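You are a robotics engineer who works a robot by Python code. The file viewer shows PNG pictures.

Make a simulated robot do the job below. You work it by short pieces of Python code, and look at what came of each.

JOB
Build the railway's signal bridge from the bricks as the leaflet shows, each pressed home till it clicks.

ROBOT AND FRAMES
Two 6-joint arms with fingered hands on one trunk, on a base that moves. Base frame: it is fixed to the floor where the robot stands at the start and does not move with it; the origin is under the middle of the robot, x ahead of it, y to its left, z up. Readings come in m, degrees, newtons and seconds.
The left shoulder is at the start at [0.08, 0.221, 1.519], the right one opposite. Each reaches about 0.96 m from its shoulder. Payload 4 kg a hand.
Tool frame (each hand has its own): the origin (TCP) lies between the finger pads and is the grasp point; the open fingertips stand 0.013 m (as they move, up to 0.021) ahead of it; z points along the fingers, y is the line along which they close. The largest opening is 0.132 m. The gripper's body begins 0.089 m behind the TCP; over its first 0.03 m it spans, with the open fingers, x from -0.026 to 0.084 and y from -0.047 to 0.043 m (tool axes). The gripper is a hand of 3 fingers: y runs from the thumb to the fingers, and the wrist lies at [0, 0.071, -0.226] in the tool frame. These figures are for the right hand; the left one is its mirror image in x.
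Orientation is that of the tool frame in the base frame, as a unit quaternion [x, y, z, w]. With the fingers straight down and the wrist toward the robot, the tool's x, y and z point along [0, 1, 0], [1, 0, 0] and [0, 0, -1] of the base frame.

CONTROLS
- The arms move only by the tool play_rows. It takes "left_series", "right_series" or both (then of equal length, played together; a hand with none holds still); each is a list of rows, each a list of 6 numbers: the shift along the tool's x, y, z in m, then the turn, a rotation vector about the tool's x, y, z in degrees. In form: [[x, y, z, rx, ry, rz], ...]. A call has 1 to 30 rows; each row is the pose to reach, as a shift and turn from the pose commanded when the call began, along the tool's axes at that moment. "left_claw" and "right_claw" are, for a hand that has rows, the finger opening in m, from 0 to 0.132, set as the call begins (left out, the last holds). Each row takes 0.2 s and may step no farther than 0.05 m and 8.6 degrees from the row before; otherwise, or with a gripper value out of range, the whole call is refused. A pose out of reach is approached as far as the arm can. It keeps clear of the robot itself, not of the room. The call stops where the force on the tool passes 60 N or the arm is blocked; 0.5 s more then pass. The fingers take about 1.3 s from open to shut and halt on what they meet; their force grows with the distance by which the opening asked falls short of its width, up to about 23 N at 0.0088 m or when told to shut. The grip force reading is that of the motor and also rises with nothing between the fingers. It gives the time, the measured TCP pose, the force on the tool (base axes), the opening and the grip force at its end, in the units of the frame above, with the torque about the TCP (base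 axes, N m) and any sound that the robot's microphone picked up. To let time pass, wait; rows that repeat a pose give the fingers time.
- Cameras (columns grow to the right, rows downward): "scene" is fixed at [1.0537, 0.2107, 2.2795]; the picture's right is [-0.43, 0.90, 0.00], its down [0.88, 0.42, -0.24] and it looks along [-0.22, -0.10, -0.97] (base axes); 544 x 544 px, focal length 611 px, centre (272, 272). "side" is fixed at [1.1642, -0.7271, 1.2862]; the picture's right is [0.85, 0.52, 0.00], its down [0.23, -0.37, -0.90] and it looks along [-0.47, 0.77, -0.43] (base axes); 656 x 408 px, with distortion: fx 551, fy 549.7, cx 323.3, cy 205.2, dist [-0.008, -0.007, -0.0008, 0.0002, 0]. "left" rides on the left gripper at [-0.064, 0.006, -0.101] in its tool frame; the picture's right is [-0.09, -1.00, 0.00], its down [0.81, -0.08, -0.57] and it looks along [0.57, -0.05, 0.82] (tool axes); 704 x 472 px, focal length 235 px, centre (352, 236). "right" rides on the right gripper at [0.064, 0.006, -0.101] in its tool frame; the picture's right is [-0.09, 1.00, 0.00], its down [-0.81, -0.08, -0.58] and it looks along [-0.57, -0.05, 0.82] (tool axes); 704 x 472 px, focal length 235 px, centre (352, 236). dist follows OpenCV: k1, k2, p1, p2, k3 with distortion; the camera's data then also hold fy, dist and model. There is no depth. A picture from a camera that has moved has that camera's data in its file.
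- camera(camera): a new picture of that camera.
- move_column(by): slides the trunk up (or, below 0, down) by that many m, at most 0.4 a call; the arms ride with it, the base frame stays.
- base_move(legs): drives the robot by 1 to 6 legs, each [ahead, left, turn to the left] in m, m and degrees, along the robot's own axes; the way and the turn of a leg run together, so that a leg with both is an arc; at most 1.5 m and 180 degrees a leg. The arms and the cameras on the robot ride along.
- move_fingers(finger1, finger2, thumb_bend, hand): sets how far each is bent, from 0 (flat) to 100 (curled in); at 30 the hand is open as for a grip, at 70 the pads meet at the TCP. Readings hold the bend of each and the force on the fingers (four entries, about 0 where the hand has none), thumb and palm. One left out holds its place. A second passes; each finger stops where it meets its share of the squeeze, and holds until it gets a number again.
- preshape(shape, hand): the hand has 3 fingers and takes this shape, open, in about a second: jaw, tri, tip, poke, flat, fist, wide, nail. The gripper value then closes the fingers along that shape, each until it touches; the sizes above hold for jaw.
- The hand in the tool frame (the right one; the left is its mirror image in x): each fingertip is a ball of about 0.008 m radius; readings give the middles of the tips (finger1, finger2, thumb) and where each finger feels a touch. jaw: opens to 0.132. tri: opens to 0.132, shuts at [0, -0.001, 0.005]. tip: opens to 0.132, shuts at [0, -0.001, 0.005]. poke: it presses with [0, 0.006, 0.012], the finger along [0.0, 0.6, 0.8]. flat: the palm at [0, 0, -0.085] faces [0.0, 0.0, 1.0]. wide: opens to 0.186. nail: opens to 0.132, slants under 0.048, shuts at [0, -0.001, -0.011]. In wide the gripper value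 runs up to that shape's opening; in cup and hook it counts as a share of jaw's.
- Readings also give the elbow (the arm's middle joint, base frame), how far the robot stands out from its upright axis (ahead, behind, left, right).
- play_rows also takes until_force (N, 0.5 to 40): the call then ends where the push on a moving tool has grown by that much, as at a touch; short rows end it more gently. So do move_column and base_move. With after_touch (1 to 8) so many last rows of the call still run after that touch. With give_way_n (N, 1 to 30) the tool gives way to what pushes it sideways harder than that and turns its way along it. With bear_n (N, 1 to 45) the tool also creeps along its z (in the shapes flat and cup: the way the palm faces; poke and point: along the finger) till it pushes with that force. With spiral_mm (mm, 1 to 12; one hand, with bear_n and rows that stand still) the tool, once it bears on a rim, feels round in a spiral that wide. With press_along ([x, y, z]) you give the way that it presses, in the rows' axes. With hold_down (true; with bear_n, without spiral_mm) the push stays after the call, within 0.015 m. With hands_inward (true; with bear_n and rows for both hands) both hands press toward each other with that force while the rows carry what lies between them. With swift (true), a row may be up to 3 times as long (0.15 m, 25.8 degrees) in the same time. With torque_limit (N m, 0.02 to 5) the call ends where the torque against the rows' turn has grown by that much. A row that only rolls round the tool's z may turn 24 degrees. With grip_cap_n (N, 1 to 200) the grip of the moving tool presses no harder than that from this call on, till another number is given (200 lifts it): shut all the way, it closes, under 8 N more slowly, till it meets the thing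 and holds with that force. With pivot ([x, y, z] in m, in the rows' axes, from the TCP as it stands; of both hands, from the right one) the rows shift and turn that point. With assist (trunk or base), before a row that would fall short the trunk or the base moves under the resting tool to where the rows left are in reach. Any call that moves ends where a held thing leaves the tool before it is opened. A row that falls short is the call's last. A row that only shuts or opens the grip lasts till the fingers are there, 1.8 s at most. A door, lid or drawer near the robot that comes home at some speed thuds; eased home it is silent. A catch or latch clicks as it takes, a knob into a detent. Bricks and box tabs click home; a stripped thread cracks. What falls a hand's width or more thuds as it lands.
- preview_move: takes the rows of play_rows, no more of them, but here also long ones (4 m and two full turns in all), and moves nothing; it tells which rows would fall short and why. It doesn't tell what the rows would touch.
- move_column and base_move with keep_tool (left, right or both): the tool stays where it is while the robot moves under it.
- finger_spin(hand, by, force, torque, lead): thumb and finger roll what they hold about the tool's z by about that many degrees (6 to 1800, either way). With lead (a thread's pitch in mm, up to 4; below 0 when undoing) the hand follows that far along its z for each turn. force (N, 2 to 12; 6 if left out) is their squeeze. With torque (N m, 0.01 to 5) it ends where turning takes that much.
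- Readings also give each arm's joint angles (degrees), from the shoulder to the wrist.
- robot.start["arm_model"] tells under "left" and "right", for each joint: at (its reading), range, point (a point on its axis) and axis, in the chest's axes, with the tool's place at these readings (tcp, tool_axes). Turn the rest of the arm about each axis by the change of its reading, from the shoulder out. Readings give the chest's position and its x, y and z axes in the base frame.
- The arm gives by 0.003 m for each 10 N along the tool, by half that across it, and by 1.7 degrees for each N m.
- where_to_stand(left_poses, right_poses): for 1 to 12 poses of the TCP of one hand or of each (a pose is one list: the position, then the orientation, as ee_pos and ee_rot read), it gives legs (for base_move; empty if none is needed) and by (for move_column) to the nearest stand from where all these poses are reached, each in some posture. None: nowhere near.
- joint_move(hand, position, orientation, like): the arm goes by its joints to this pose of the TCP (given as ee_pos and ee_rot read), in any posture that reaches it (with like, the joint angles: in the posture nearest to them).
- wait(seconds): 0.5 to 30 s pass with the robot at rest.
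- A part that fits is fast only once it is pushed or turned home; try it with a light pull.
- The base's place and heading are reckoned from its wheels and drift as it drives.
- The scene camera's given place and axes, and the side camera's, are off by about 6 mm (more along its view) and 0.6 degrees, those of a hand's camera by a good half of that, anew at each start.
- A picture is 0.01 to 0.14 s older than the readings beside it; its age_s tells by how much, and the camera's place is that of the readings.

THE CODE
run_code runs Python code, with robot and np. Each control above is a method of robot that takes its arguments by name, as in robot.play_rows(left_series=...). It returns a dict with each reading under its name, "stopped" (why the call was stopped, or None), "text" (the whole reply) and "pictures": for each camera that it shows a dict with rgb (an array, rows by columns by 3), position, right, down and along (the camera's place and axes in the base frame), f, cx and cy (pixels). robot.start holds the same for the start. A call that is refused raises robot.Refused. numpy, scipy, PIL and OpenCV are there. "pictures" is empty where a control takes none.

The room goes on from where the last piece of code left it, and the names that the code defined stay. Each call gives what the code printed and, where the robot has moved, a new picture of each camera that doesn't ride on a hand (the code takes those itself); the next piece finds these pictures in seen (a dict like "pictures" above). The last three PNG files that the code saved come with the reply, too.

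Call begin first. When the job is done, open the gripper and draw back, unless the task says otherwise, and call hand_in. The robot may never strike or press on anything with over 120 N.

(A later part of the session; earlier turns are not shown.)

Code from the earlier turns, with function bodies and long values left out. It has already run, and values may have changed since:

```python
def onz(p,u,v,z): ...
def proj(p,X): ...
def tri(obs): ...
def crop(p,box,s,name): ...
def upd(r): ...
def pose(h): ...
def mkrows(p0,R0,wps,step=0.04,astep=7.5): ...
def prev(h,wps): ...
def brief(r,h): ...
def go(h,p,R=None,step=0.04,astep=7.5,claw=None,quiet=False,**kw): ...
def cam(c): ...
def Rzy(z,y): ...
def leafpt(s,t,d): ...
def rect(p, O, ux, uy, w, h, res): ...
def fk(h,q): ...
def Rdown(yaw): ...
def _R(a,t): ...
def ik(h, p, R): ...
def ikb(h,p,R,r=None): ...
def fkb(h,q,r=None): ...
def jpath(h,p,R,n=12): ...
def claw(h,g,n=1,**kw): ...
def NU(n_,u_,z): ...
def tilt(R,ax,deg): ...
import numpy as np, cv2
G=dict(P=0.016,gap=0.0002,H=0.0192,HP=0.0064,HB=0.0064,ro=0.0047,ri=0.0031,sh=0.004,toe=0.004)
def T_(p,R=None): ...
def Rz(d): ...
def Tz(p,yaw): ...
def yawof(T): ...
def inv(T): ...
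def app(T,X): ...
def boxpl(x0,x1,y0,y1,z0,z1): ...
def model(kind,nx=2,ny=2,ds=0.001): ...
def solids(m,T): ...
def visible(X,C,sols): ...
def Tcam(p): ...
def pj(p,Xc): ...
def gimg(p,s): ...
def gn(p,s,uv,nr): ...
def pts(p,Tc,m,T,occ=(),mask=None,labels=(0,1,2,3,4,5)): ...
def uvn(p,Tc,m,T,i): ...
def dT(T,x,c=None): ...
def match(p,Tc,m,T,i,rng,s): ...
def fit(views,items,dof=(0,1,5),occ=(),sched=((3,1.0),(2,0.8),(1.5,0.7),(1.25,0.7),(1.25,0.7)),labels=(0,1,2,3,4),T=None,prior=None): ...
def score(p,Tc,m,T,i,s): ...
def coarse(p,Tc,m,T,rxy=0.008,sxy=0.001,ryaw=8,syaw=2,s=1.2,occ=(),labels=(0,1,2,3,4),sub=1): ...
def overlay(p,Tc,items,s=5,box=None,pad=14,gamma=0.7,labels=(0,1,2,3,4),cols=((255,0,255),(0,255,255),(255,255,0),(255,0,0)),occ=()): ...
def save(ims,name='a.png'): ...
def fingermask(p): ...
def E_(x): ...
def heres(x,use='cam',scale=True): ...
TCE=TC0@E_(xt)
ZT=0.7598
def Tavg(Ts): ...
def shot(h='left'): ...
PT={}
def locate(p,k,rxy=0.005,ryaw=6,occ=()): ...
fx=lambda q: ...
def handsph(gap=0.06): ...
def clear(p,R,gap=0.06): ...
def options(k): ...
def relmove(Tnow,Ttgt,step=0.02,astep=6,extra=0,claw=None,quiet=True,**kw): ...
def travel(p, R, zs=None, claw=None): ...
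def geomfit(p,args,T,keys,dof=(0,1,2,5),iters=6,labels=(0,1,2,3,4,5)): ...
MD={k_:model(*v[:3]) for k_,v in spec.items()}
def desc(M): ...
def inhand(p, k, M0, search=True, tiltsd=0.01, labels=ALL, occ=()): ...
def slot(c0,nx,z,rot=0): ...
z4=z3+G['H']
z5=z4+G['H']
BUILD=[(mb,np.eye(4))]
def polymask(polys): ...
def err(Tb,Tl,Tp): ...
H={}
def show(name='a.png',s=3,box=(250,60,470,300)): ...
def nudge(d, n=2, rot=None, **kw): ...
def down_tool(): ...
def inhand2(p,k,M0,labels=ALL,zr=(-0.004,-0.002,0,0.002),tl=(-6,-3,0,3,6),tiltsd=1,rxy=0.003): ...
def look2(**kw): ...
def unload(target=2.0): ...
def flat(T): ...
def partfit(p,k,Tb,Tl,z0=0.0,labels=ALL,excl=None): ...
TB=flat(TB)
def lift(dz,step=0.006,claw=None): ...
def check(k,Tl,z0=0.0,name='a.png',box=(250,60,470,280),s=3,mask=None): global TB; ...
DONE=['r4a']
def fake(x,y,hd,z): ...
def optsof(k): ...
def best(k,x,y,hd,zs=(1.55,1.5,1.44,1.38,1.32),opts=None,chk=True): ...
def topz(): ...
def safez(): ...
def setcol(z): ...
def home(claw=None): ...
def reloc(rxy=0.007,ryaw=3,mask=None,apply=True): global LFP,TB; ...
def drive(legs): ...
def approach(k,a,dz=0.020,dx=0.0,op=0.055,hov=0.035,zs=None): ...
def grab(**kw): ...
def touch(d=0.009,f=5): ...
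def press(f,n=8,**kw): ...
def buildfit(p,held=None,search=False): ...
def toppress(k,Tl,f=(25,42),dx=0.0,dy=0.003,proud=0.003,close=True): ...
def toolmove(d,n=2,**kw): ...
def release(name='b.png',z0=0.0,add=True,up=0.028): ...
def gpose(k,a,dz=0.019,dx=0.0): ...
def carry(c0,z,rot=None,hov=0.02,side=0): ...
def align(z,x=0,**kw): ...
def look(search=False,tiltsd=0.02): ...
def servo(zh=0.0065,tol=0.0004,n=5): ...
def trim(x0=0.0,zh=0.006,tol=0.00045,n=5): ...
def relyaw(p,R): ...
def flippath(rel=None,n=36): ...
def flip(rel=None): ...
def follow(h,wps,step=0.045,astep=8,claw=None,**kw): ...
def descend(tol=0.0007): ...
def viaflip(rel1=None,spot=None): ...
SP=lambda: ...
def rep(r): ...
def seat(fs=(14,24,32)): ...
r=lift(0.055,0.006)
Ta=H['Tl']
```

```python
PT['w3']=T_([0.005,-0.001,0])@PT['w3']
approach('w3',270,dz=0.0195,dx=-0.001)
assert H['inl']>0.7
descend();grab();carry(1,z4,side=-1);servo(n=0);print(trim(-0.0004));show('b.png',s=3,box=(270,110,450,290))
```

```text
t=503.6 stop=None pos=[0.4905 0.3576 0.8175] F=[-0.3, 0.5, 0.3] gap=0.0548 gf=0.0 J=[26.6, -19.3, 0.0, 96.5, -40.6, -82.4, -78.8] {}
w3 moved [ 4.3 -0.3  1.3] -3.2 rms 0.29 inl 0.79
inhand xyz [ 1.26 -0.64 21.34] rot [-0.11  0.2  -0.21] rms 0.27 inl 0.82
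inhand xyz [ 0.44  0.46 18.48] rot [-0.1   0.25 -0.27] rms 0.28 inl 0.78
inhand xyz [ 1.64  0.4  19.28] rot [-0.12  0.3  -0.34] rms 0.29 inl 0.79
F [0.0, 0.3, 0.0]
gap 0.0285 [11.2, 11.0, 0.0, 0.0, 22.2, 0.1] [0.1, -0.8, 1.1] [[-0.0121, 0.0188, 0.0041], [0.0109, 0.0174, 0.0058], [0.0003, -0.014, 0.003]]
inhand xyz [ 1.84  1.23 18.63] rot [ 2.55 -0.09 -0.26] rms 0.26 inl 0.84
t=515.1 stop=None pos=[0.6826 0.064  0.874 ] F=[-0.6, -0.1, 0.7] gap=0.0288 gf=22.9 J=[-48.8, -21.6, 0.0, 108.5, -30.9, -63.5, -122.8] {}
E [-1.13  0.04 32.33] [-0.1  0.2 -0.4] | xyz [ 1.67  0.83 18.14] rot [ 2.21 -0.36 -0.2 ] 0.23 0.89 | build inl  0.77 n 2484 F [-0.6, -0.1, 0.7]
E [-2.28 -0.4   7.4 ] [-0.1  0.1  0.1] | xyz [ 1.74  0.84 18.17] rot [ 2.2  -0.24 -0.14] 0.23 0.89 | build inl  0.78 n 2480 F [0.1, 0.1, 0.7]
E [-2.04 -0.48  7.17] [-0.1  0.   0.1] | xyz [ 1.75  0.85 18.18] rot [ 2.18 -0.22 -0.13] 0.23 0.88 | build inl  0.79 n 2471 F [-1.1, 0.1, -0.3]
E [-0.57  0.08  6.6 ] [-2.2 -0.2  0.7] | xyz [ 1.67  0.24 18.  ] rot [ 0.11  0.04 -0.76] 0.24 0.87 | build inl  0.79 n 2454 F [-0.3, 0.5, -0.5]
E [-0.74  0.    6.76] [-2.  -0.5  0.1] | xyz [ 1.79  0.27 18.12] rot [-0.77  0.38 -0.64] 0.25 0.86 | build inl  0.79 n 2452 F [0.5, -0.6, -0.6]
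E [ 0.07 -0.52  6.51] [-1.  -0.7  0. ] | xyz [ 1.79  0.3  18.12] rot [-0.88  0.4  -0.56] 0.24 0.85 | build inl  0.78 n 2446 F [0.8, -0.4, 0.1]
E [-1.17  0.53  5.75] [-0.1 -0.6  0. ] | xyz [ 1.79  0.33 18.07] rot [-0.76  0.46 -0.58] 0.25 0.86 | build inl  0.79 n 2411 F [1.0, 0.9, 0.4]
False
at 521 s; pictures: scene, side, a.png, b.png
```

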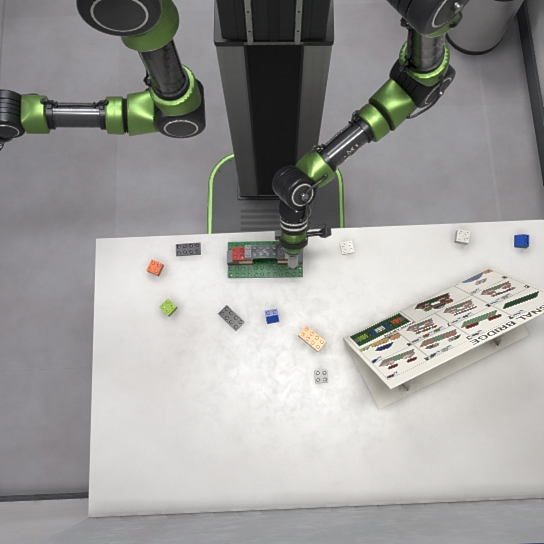

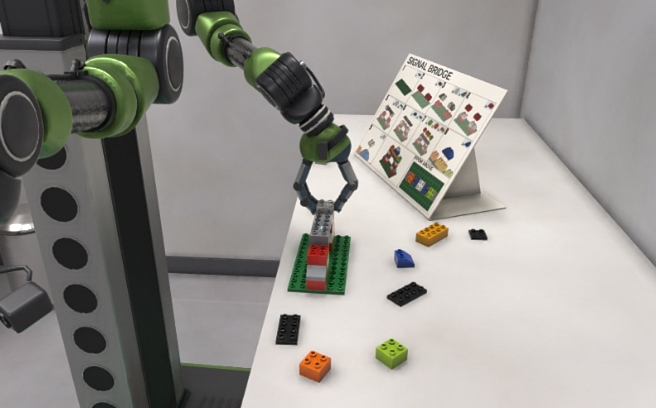

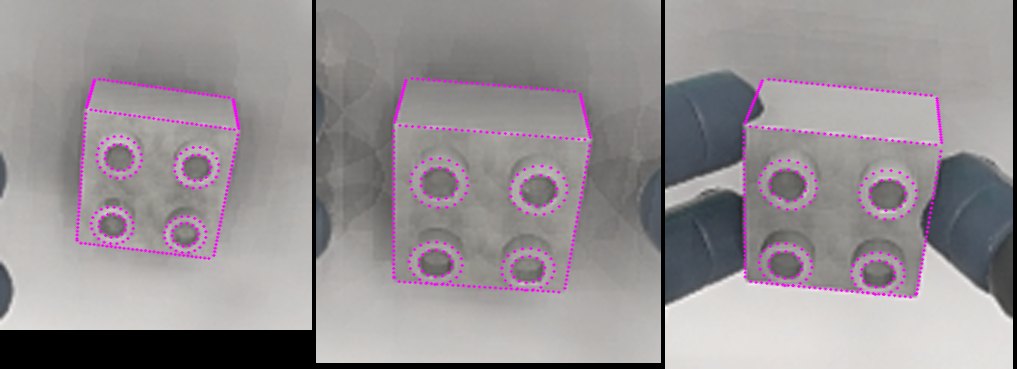

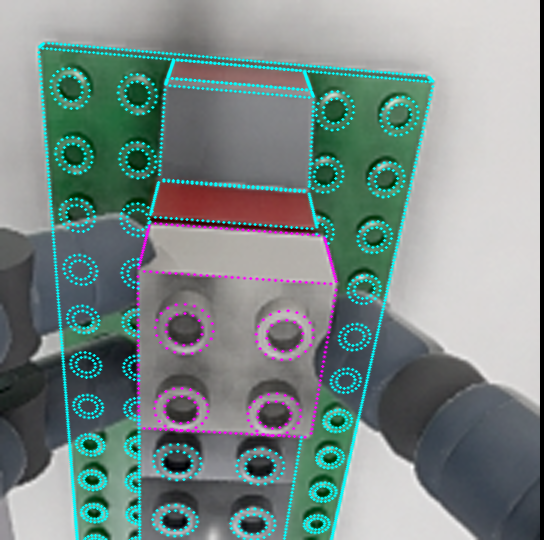

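```python
print(trim(-0.0003,tol=0.00055,n=3));ok=seat((14,22,28));print(ok)
if ok: release()
```

```text
E [-1.22  0.26  5.64] [ 0.1 -0.7 -0. ] | xyz [ 1.81  0.34 18.08] rot [-0.71  0.48 -0.54] 0.25 0.86 | build inl  0.79 n 2417 F [-1.0, 0.5, -0.9]
E [-0.52  0.33  6.14] [-0.  -0.6  0. ] | xyz [ 1.77  0.36 18.06] rot [-0.8   0.43 -0.54] 0.25 0.84 | build inl  0.79 n 2415 F [0.5, 0.1, -0.5]
True
  z 0.8451 F [-0.2, 0.7, 1.2] gap 0.0280 ff [10.8, 10.2, 21.4] ['stopped in row 9 (left hand): the force on the tool changed ']
E [-0.32 -0.    3.54] [0.6 0.  0. ] | xyz [ 1.61  0.48 18.08] rot [-0.29 -0.16 -0.41] 0.24 0.85 | build inl  0.79 n 2426 F [-0.2, 0.7, 1.2]
  z 0.8409 F [-0.8, 1.9, 12.1] gap 0.0280 ff [11.9, 11.2, 23.0] ['heard: click']
E [-0.28  0.02  0.34] [0.8 0.1 0.1] | xyz [ 1.6   0.56 17.68] rot [-0.27 -0.4  -0.53] 0.26 0.84 | build inl  0.79 n 2454 F [-0.8, 1.9, 12.1]
True
unloaded [0.62 1.02 2.69]
 build [ 0.52 -2.07  0.2 ] yaw -62.99 tilt [0.04 0.04] rms 0.30 inl 0.77 n 3112
w3 ERR xyz [-0.4  -0.04  0.4 ] rot [0.25 0.51 0.15] rms 0.23 inl 0.90
at 533 s; pictures: scene, side, b.png
```

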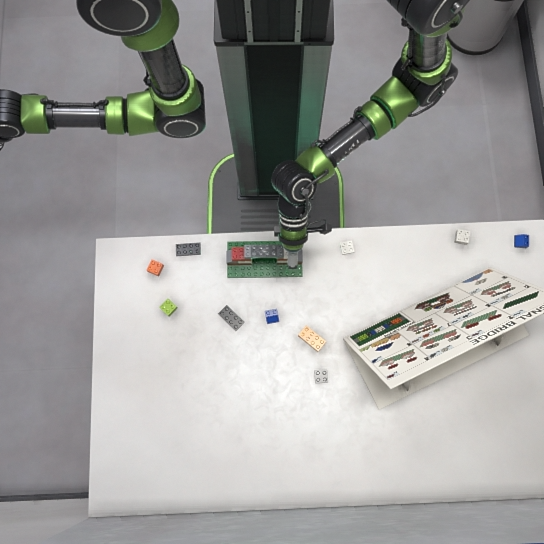

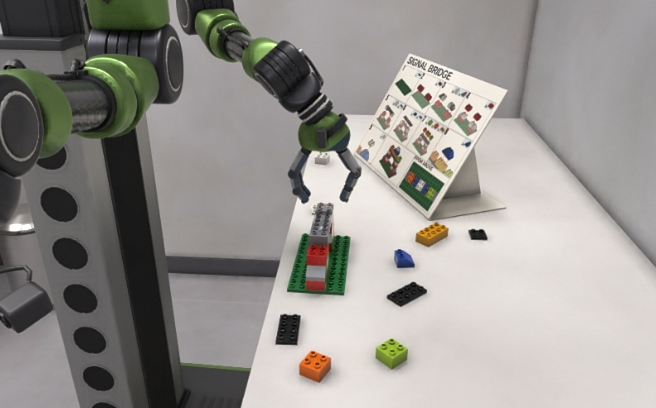

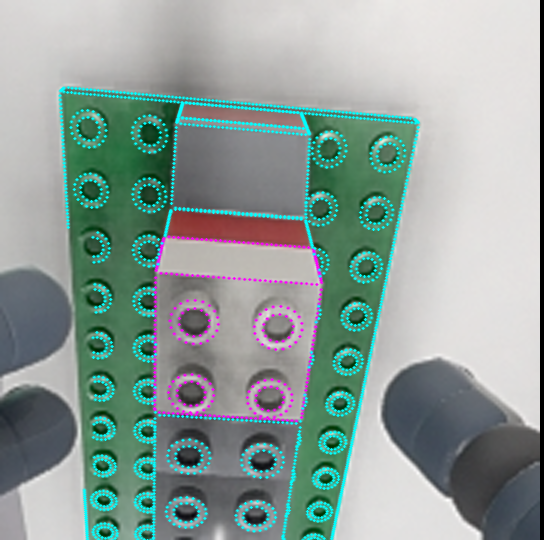

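```python
approach('w4',270,dz=0.0195,dx=0.001)
assert H['inl']>0.7
descend();grab();carry(9,z4,side=1);servo(n=0);print(trim(0.0,tol=0.00055,n=6));show('b.png',s=3,box=(270,110,450,290))
```

```text
t=536.1 stop=None pos=[0.4359 0.431  0.8125] F=[-0.4, -0.2, 0.2] gap=0.0559 gf=0.1 J=[52.7, -18.6, 0.0, 95.6, -24.2, -43.0, -141.1] {}
w4 moved [ 1.8 -0.4  0. ] 0.2 rms 0.31 inl 0.73
inhand xyz [-1.14 -0.57 21.73] rot [-0.15  0.28 -0.24] rms 0.29 inl 0.80
inhand xyz [-1.35 -0.27 21.33] rot [-0.17  0.32 -0.08] rms 0.29 inl 0.80
inhand xyz [-1.12  1.05 19.61] rot [-0.2   0.32 -0.19] rms 0.29 inl 0.80
inhand xyz [-1.12 -0.34 19.97] rot [-0.2   0.37 -0.27] rms 0.28 inl 0.80
F [-0.3, 0.5, -0.9]
gap 0.0295 [10.4, 10.2, 0.1, 0.0, 20.8, 0.0] [0.1, 0.1, 0.6] [[-0.0124, 0.0179, 0.0054], [0.012, 0.0174, 0.0048], [0.0002, -0.0134, 0.0031]]
inhand xyz [-1.63  1.92 19.2 ] rot [ 2.39 -0.04  0.07] rms 0.27 inl 0.83
t=549.5 stop=None pos=[ 0.7439 -0.0584  0.874 ] F=[0.3, -0.4, -0.3] gap=0.0276 gf=23.3 J=[-63.5, -3.9, 0.0, 93.3, -35.1, -74.0, -110.4] {}
E [ 3.06  0.36 31.32] [-1.2  0.7  0.4] | xyz [-1.96  1.25 19.03] rot [ 1.07 -0.6  -0.3 ] 0.27 0.82 | build inl  0.76 n 1781 F [0.3, -0.4, -0.3]
E [ 1.9  -0.8   9.24] [-0.5 -0.1  0.2] | xyz [-2.27  1.33 18.67] rot [ 0.76 -0.72 -0.08] 0.30 0.73 | build inl  0.79 n 1521 F [0.0, -0.1, 0.5]
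E [0.52 0.14 7.6 ] [-0.3 -0.3  0.3] | xyz [-2.15  1.26 18.73] rot [ 0.93 -0.53 -0.18] 0.29 0.74 | build inl  0.79 n 1512 F [0.3, 1.2, -0.8]
True
at 553 s; pictures: scene, side, a.png, b.png
```

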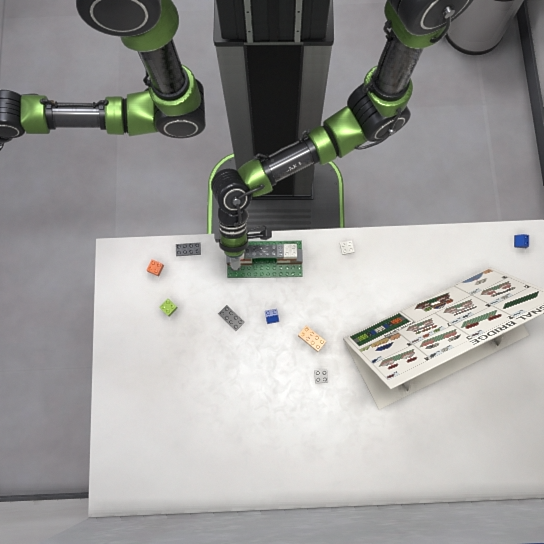

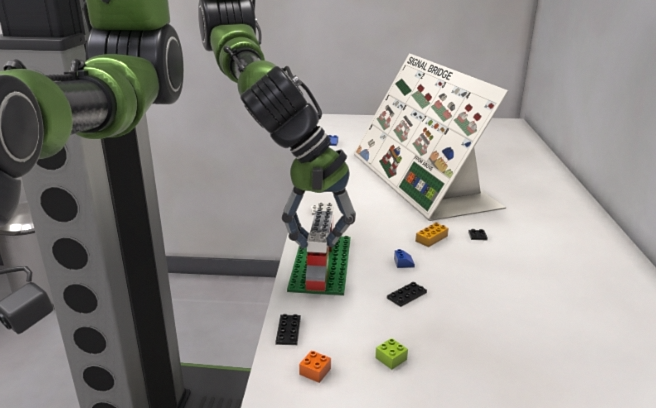

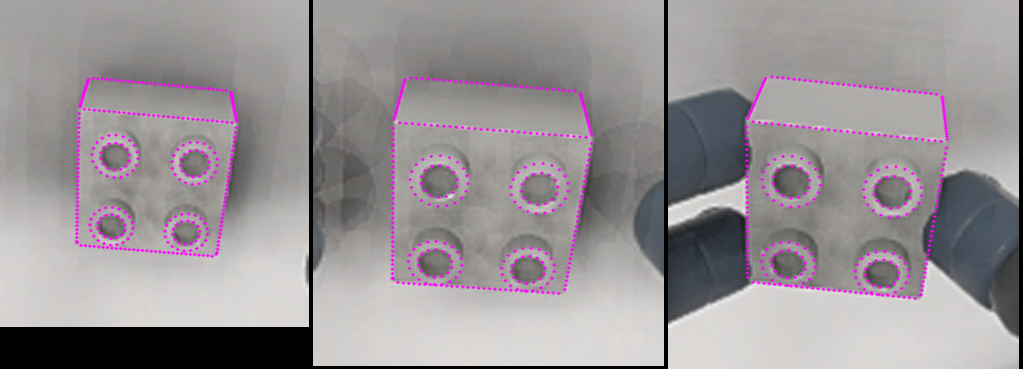

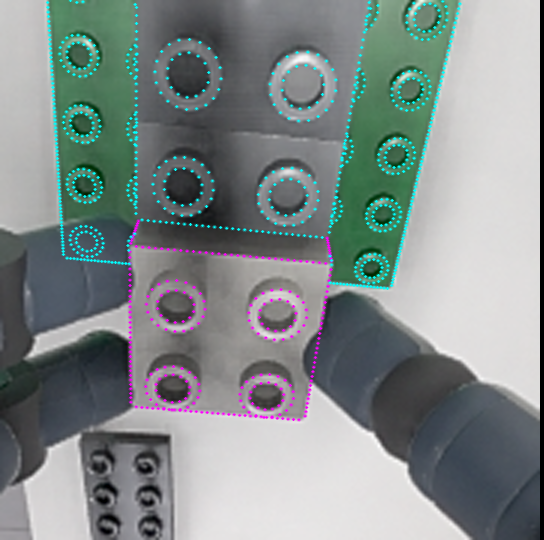

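```python
print(trim(-0.0001,tol=0.0004,n=2));ok=seat((14,22,28));print(ok)
if ok: release()
for k_ in ('k4a','k4b','k2'):
    options(k_)
```

```text
E [ 0.2  -0.48  6.43] [-0.5 -0.2  0.3] | xyz [-2.15  1.34 18.78] rot [ 0.74 -0.6  -0.21] 0.28 0.74 | build inl  0.80 n 1492 F [-0.7, 0.6, -0.5]
E [ 0.07 -0.27  7.04] [-0.5 -0.  -0.2] | xyz [-2.3   1.3  18.61] rot [ 0.8  -0.74 -0.2 ] 0.28 0.73 | build inl  0.80 n 1499 F [0.2, 0.0, -0.9]
False
  z 0.8448 F [1.3, 0.8, 2.3] gap 0.0277 ff [10.2, 10.2, 21.0] ['stopped in row 9 (left hand): the force on the tool changed ']
E [-0.46 -0.04  3.78] [-0.5  0.3 -0.1] | xyz [-2.38  1.24 18.42] rot [ 0.71 -1.1  -0.14] 0.28 0.72 | build inl  0.80 n 1453 F [1.3, 0.8, 2.3]
  z 0.8418 F [-1.6, -0.2, 11.3] gap 0.0279 ff [12.0, 11.7, 21.5] []
E [-0.18  0.02  0.58] [-0.8  0.2 -0.1] | xyz [-2.14  1.32 18.15] rot [ 0.41 -1.08 -0.11] 0.25 0.76 | build inl  0.81 n 1375 F [-1.6, -0.2, 11.3]
  z 0.8413 F [-1.0, 2.1, 22.4] gap 0.0296 ff [13.3, 13.4, 26.3] ['heard: click']
E [-0.12 -0.19  0.26] [-0.5  0.2 -0.1] | xyz [-2.25  2.37 17.06] rot [ 0.68 -1.19 -0.09] 0.26 0.75 | build inl  0.79 n 1380 F [-1.0, 2.1, 22.4]
True
unloaded [ 0.91 -0.31  3.97]
 build [-1.27  0.43  0.02] yaw -63.17 tilt [-0.12  0.05] rms 0.32 inl 0.74 n 1722
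w4 ERR xyz [-0.76 -0.05  0.8 ] rot [-0.14  0.96  0.05] rms 0.23 inl 0.91
k4a a90 yaw -152 m=[-99 -99  33  33  24] clr 0.398 | a270 yaw 28 m=[-99 -99 -99   9  -1] clr 0.409
k4b a90 yaw 162 m=[-99 -99  -4  -4  -5] clr 0.226 | a270 yaw -18 m=[-99 -99 -99 -99 -19] clr 0.252
k2 a90 yaw 119 m=[-99 -99 -99  31  22] clr -0.020 | a270 yaw -61 m=[-99 -99 -99  17   7] clr 0.032 | a0 yaw 29 m=[-99 -99 -99 -99 -14] clr 0.037 | a180 yaw -151 m=[-99 -99  16  12   9] clr -0.007
at 569 s; pictures: scene, side, b.png
```

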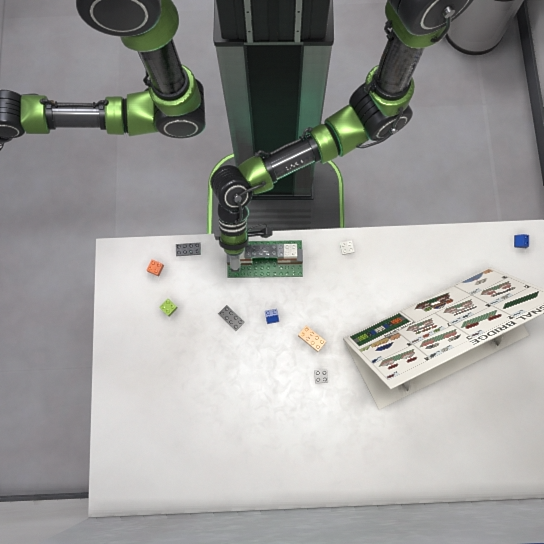

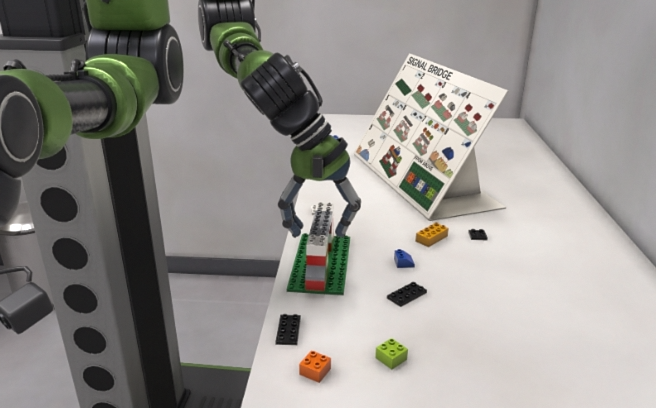

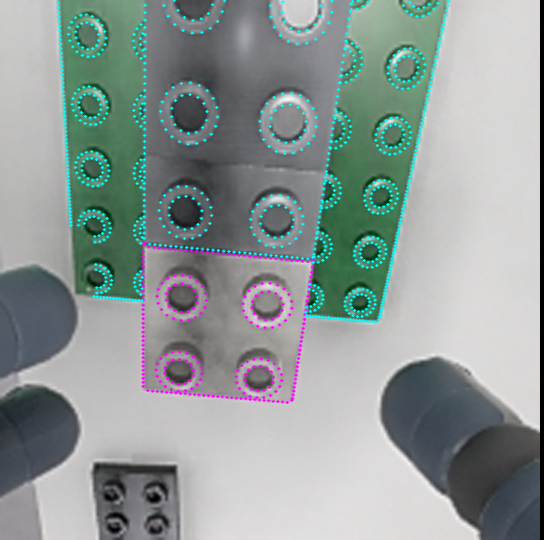

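```python
lift(0.02,0.02);setcol(1.46)
approach('k4a',90,dz=0.015,hov=0.025)
p=H['p']
G['HP']=0.00643;T,o,e,m=geomfit(p,('plate',4,2),PT['k4a'],['HP','sh']);print(T[:3,3],o,e);G['HP']=0.0064
r=upd(robot.preshape(shape='nail',hand='left'));r=claw('left',0.043,2);print(r['left_fingertips'],r['left_finger_gap'])
p=shot();save(overlay(p,p['T'],[(MD['k4a'],PT['k4a'])],s=2,box=(0,0,704,472)),'b.png')
```

```text
column 1.4616 None
t=573.8 stop=None pos=[ 0.7751 -0.1854  0.7985] F=[0.1, 0.6, 0.8] gap=0.0546 gf=0.1 J=[-74.9, 13.8, 0.0, 68.7, -40.4, -75.5, -95.8] {}
k4a moved [0.5 0.5 0.2] 2.5 rms 0.27 inl 0.84
[ 0.7736 -0.186   0.7605] {'HP': np.float64(5.97), 'sh': np.float64(4.11)} 0.1926890008306309
[[-0.0125, 0.03, -0.0099], [0.012, 0.0287, -0.0111], [-0.0004, -0.0317, -0.0122]] 0.0432
at 577 s; pictures: scene, side, a.png, b.png
```

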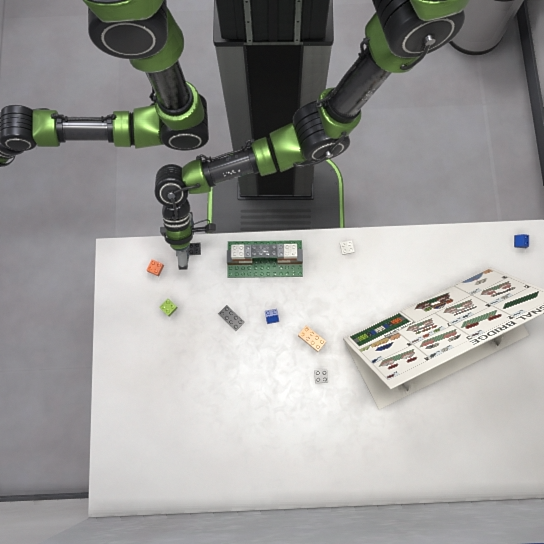

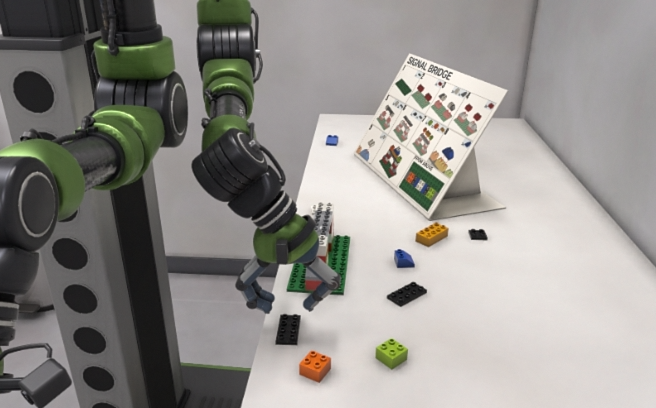

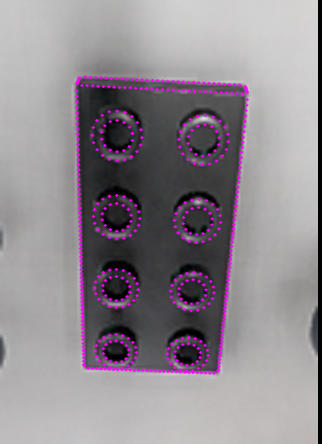

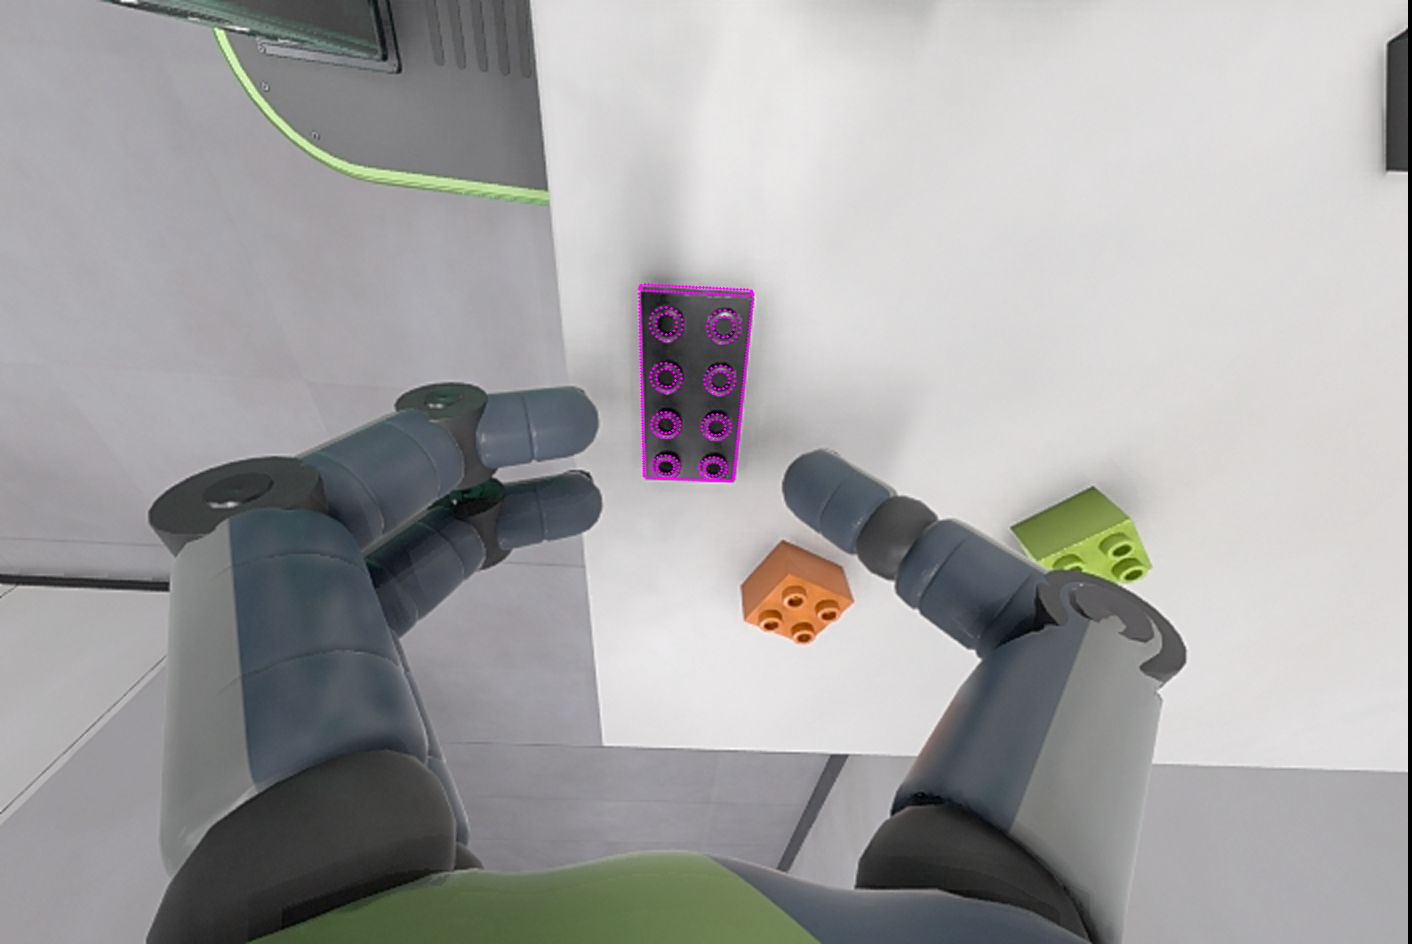

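```python
H['p']=p;H['dz']=0.004;H['im']=[]
descend()
H['Tb']=TB;r=touch(0.009,3);print(r.get('left_touch'),r['left_fingertips'])
p=shot();H['M']=inhand2(p,'k4a',H['M'],zr=(-0.006,-0.004,-0.002,0),tl=(0,),tiltsd=0.003);H['p']=p;print(p['Tt'][:3,3])
save(overlay(p,TCE,[(MD['k4a'],H['M'])],s=4,pad=45))
```

```text
inhand xyz [ 0.34 -0.27  6.72] rot [ 0.08  0.25 -0.09] rms 0.29 inl 0.81
inhand xyz [0.03 0.09 5.2 ] rot [0.06 0.29 0.11] rms 0.30 inl 0.81
inhand xyz [0.48 0.21 4.05] rot [0.02 0.32 0.1 ] rms 0.31 inl 0.77
F [-0.9, -0.1, -0.2]
  z 0.7602 F [-0.1, -0.4, 1.7] gap 0.0428 ff [0.1, 0.0, 1.9] ['stopped in row 10 (left hand): the force on the tool changed']
[None, None, [0.001, -0.0312, -0.0007]] [[-0.0122, 0.0301, -0.0116], [0.012, 0.0287, -0.0111], [-0.0004, -0.0317, -0.0122]]
inhand xyz [-0.38 -0.67 -0.36] rot [-0.02  0.37  0.11] rms 0.29 inl 0.81
[ 0.7737 -0.1877  0.7606]
at 583 s; pictures: scene, side, a.png
```

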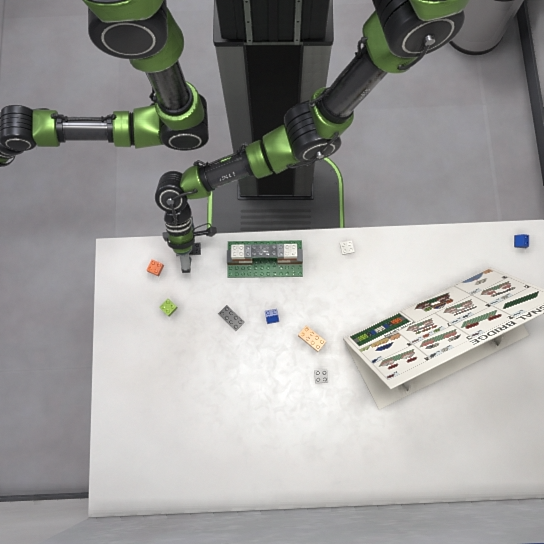

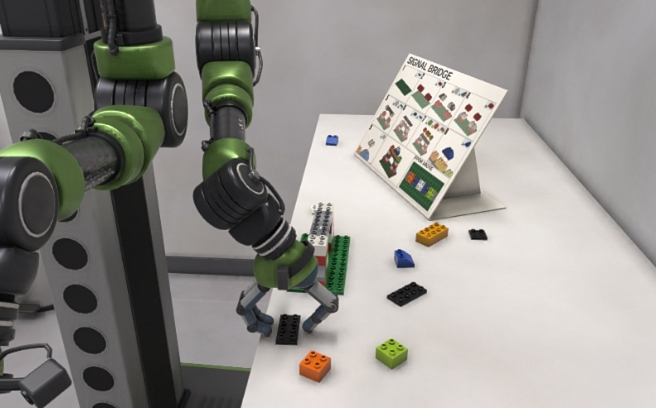

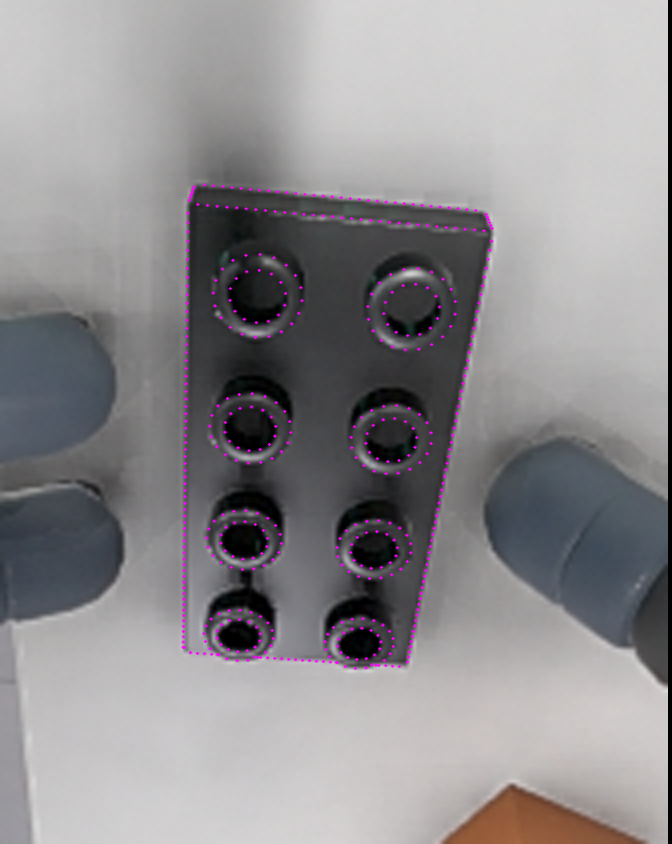

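```python
r=upd(robot.play_rows(left_series=[[0]*6]*6,left_claw=0.0,grip_cap_n=6,bear_n=3));rep(r);print(r.get('left_touch'),r['left_fingertips'],r['left_gripper_force'])
p=shot();H['M']=inhand2(p,'k4a',H['M'],zr=(-0.002,0,0.002),tl=(-4,0,4));im=[overlay(p,TCE,[(MD['k4a'],H['M'])],s=3,pad=45)]
r=lift(0.012,0.004);rep(r);print(r.get('left_touch'),r['left_fingertips'])
p=shot();H['M']=inhand2(p,'k4a',H['M'],zr=(-0.002,0,0.002),tl=(-4,0,4));H['p']=p;im.append(overlay(p,TCE,[(MD['k4a'],H['M'])],s=3,pad=45));save(im)
```

```text
z 0.7603 F [0.4, -0.8, 3.7] gap 0.0256 ff [2.4, 2.0, 3.9] []
[[-0.0121, 0.0151, -0.0075], [0.0127, 0.0145, -0.0069], [0.0004, -0.0163, -0.0073]] [[-0.0123, 0.0201, -0.0107], [0.0121, 0.0203, -0.0112], [-0.0005, -0.0208, -0.0126]] 4.6
inhand xyz [-0.05 -0.39  0.29] rot [-0.2   0.71 -0.02] rms 0.32 inl 0.74
  z 0.7691 F [0.4, -0.2, -0.2] gap 0.0236 ff [2.2, 1.5, 3.7] []
[[-0.0113, 0.0142, -0.0036], [0.0122, 0.0138, -0.0045], [-0.0012, -0.018, -0.0035]] [[-0.0121, 0.0183, -0.0111], [0.0117, 0.0194, -0.0115], [0.0001, -0.019, -0.0129]]
inhand xyz [ 0.57 -1.01  2.52] rot [-2.82  0.43  0.26] rms 0.30 inl 0.70
at 586 s; pictures: scene, side, a.png
```

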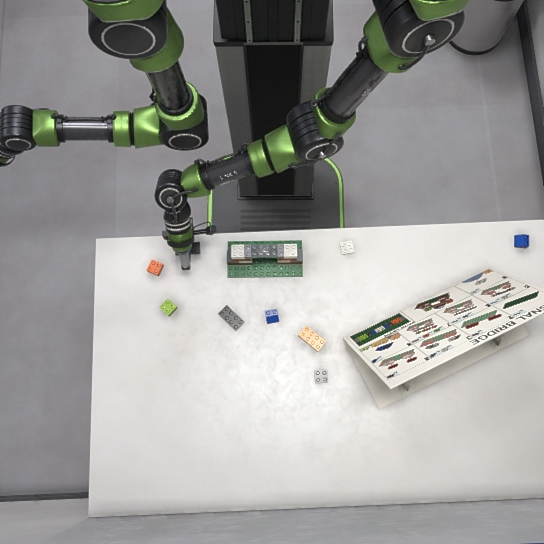

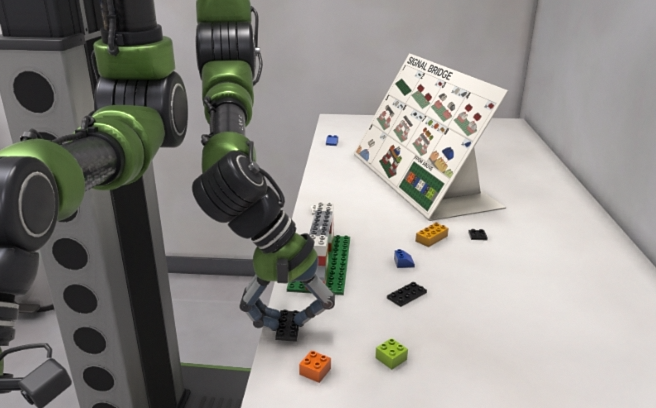

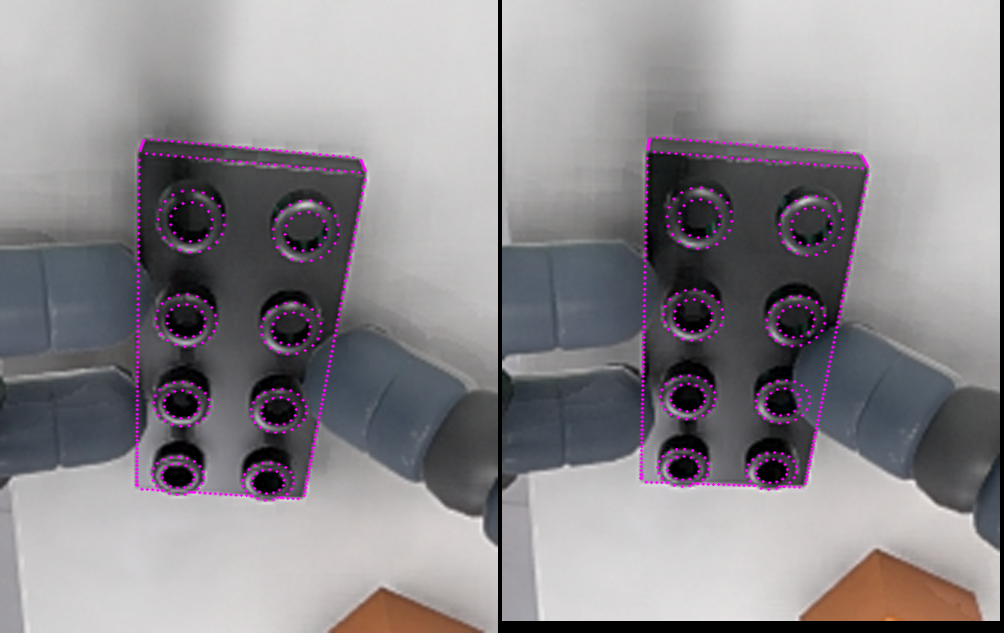

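```python
for i in range(3):
    r=upd(robot.wait(seconds=2));rep(r);print(r.get('left_touch'),r['left_fingertips'])
    p=shot();H['M']=inhand2(p,'k4a',H['M'],zr=(-0.001,0,0.002),tl=(-3,0,3));H['p']=p;print((p['Tt']@H['M'])[2,3]-ZT)
save(overlay(p,TCE,[(MD['k4a'],H['M'])],s=3,pad=45));crop(seen['side'],(240,290,340,360),6,'b.png')
```

```text
z 0.7691 F [1.6, -0.2, -0.2] gap 0.0236 ff [2.1, 1.4, 3.7] []
[[-0.0111, 0.0148, -0.0039], [0.0121, 0.0138, -0.0036], [-0.0008, -0.0183, -0.0026]] [[-0.0121, 0.0183, -0.0111], [0.0117, 0.0194, -0.0115], [0.0001, -0.019, -0.0129]]
inhand xyz [ 0.6  -1.02  2.56] rot [-2.74  0.49  0.27] rms 0.29 inl 0.70
0.007964386671659995
  z 0.7691 F [1.2, -0.6, 0.1] gap 0.0236 ff [2.0, 1.4, 3.6] []
[[-0.0116, 0.0135, -0.0041], [0.012, 0.0138, -0.0039], [-0.0006, -0.018, -0.0031]] [[-0.0121, 0.0183, -0.0111], [0.0117, 0.0194, -0.0115], [0.0001, -0.019, -0.0129]]
inhand xyz [ 0.58 -1.02  2.51] rot [-2.79  0.47  0.28] rms 0.29 inl 0.70
0.0079592040036085
  z 0.7691 F [-0.4, 0.3, 0.7] gap 0.0236 ff [2.1, 1.4, 3.7] []
[[-0.011, 0.014, -0.0034], [0.0123, 0.0139, -0.0039], [-0.0015, -0.0179, -0.0029]] [[-0.0121, 0.0183, -0.0111], [0.0117, 0.0194, -0.0115], [0.0001, -0.019, -0.0129]]
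inhand xyz [ 0.6  -1.03  2.56] rot [-2.73  0.48  0.26] rms 0.29 inl 0.70
0.007964921277873183
at 592 s; pictures: scene, side, a.png, b.png
```

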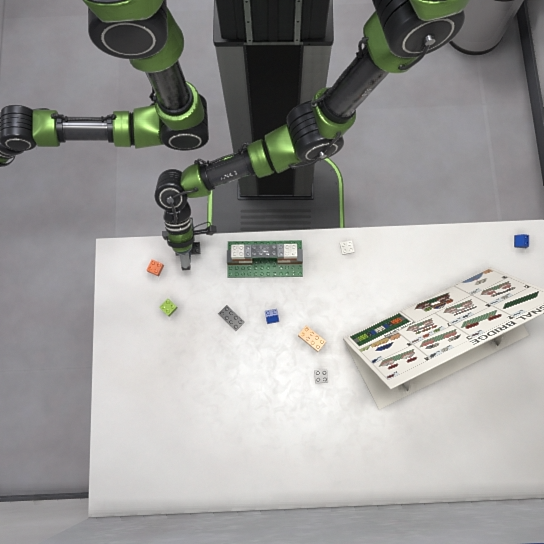

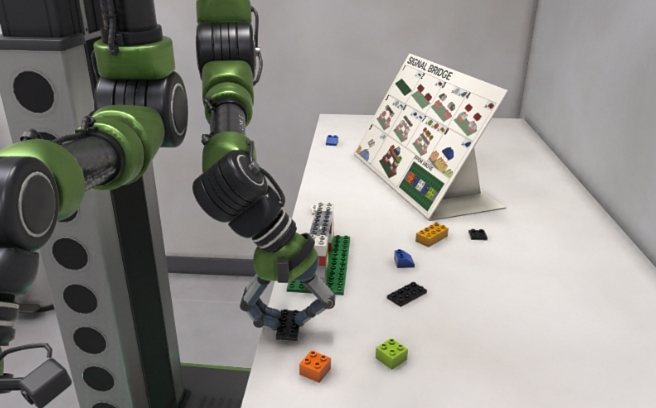

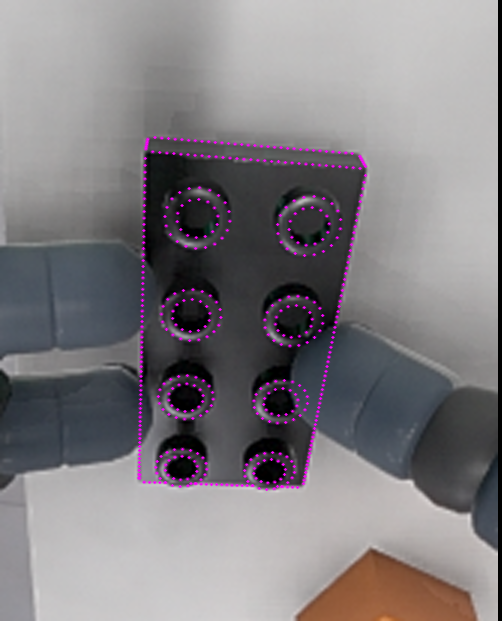

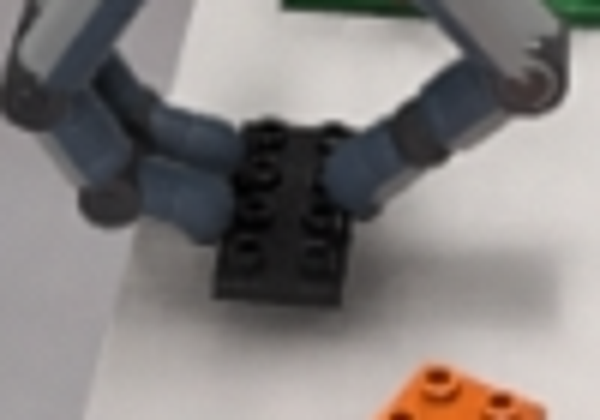

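```python
NM=polymask([[[640,365],[440,365],[380,400],[280,445],[140,490],[150,800],[130,944],[1170,944],[1195,640],[1130,555],[1040,555],[940,495],[830,435],[730,425],[720,510],[830,570],[960,670],[890,790],[855,840],[480,840],[420,640],[510,575],[640,545]]])
H['mask']=NM
lift(0.06,0.012)
carry(7,z5,hov=0.015);show('b.png',s=2,box=(100,0,600,400))
```

```text
t=595.8 stop=None pos=[ 0.7297 -0.0429  0.8611] F=[0.3, 0.8, -0.6] gap=0.0224 gf=6.5 J=[-66.0, -8.5, 0.0, 104.4, -39.6, -79.4, -111.2] {}
E [ 0.56 -1.89 15.66] [ 2.3 -0.1  0.4] | xyz [ 0.59 -0.45  3.01] rot [-0.38  0.55  0.21] 0.31 0.72 | build inl  0.75 n 1601 F [0.3, 0.8, -0.6]
at 596 s; pictures: scene, side, b.png
```

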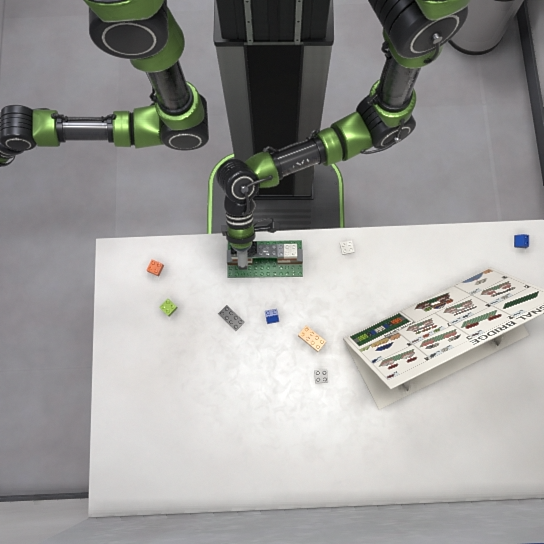

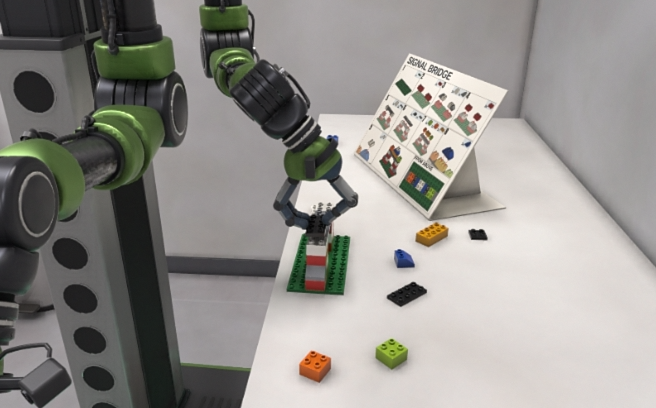

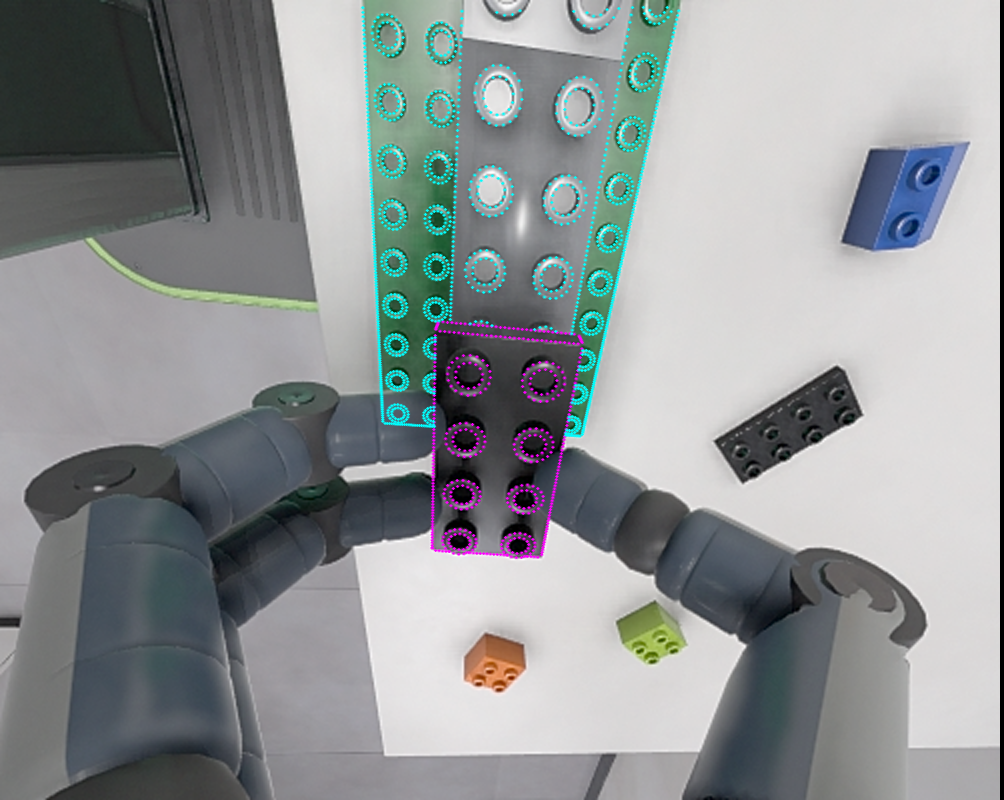

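```python
servo(n=0);print(trim(0.0,tol=0.0005,n=5))
touch(0.010,3);look();show('b.png',s=3,box=(270,110,450,300))
```

```text
E [-0.11  0.45  9.27] [ 0.9 -0.   0. ] | xyz [ 0.62 -0.54  3.1 ] rot [0.31 0.52 0.15] 0.30 0.74 | build inl  0.77 n 1469 F [-0.8, -1.4, -0.7]
True
  z 0.8496 F [0.4, -0.4, 2.1] gap 0.0209 ff [6.3, 4.3, 6.7] ['stopped in row 11 (left hand): the force on the tool changed']
E [-0.65  1.79  4.06] [-1.6 -0.2  0.3] | xyz [ 0.52 -1.19  3.2 ] rot [-2.24  0.55 -0.04] 0.32 0.72 | build inl  0.80 n 1405 F [0.4, -0.4, 2.1]
at 599 s; pictures: scene, side, b.png
```

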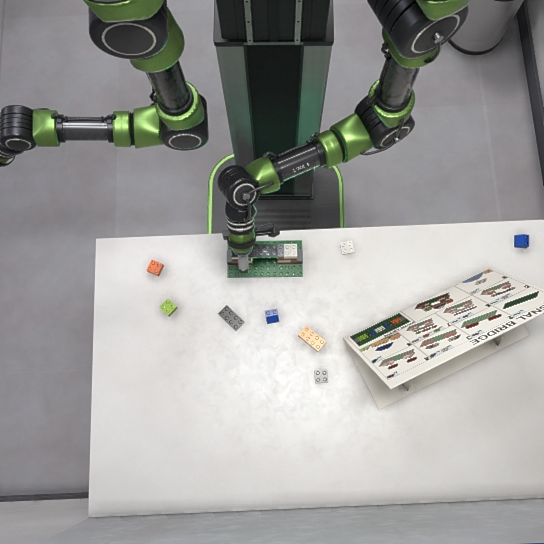

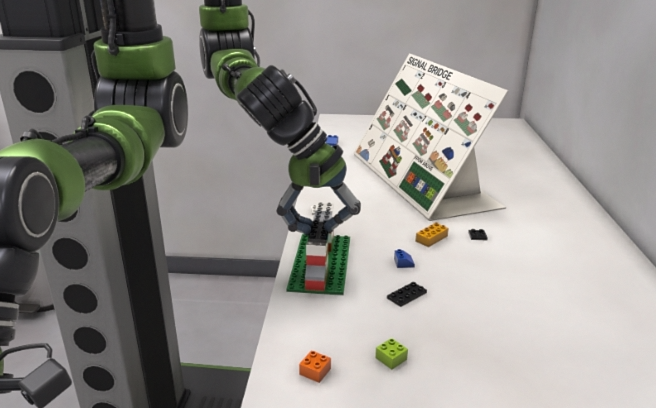

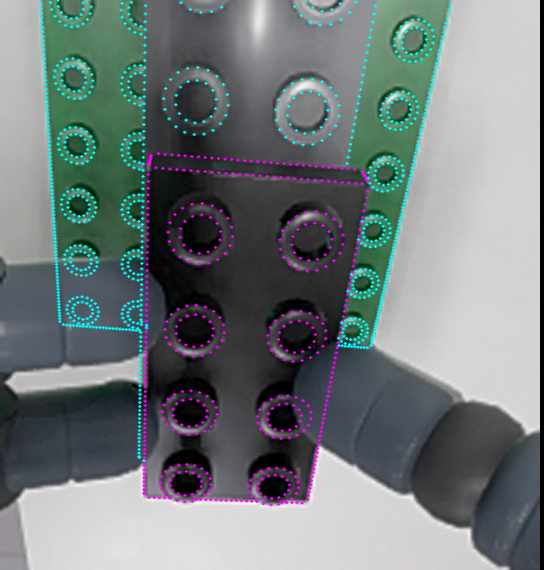

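```python
for i in range(4):
    e=H['E'][:3,3]
    if abs(e[1])<0.0004 and abs(e[0])<0.0006:break
    r=nudge([-0.6*e[0],-0.6*e[1],0.0],n=4);rep(r);look()
```

```text
z 0.8497 F [0.5, 0.3, 2.5] gap 0.0209 ff [6.3, 4.2, 6.7] []
E [-0.78  1.56  4.22] [-2.2  0.   0.3] | xyz [ 0.48 -1.11  3.18] rot [-2.85  0.4   0.04] 0.31 0.71 | build inl  0.78 n 1421 F [0.5, 0.3, 2.5]
  z 0.8508 F [-0.2, 0.2, -0.6] gap 0.0209 ff [5.3, 3.4, 5.7] []
E [0.25 0.78 4.51] [-2.2  0.7  0.3] | xyz [ 0.51 -1.12  3.44] rot [-2.79 -0.22  0.11] 0.30 0.74 | build inl  0.80 n 1438 F [-0.2, 0.2, -0.6]
  z 0.8499 F [0.8, 0.4, 0.9] gap 0.0209 ff [6.5, 3.6, 6.2] []
E [ 0.85 -0.33  4.16] [-1.1  0.6  0.3] | xyz [ 0.53 -0.84  3.42] rot [-1.68 -0.12  0.  ] 0.32 0.71 | build inl  0.78 n 1451 F [0.8, 0.4, 0.9]
  z 0.8507 F [-0.1, 0.3, -0.1] gap 0.0209 ff [6.6, 3.3, 6.2] []
E [0.02 0.47 4.38] [-0.5  0.6  0.3] | xyz [ 0.5  -0.86  3.35] rot [-1.12 -0.12  0.03] 0.32 0.72 | build inl  0.79 n 1436 F [-0.1, 0.3, -0.1]
at 604 s; pictures: scene, side
```

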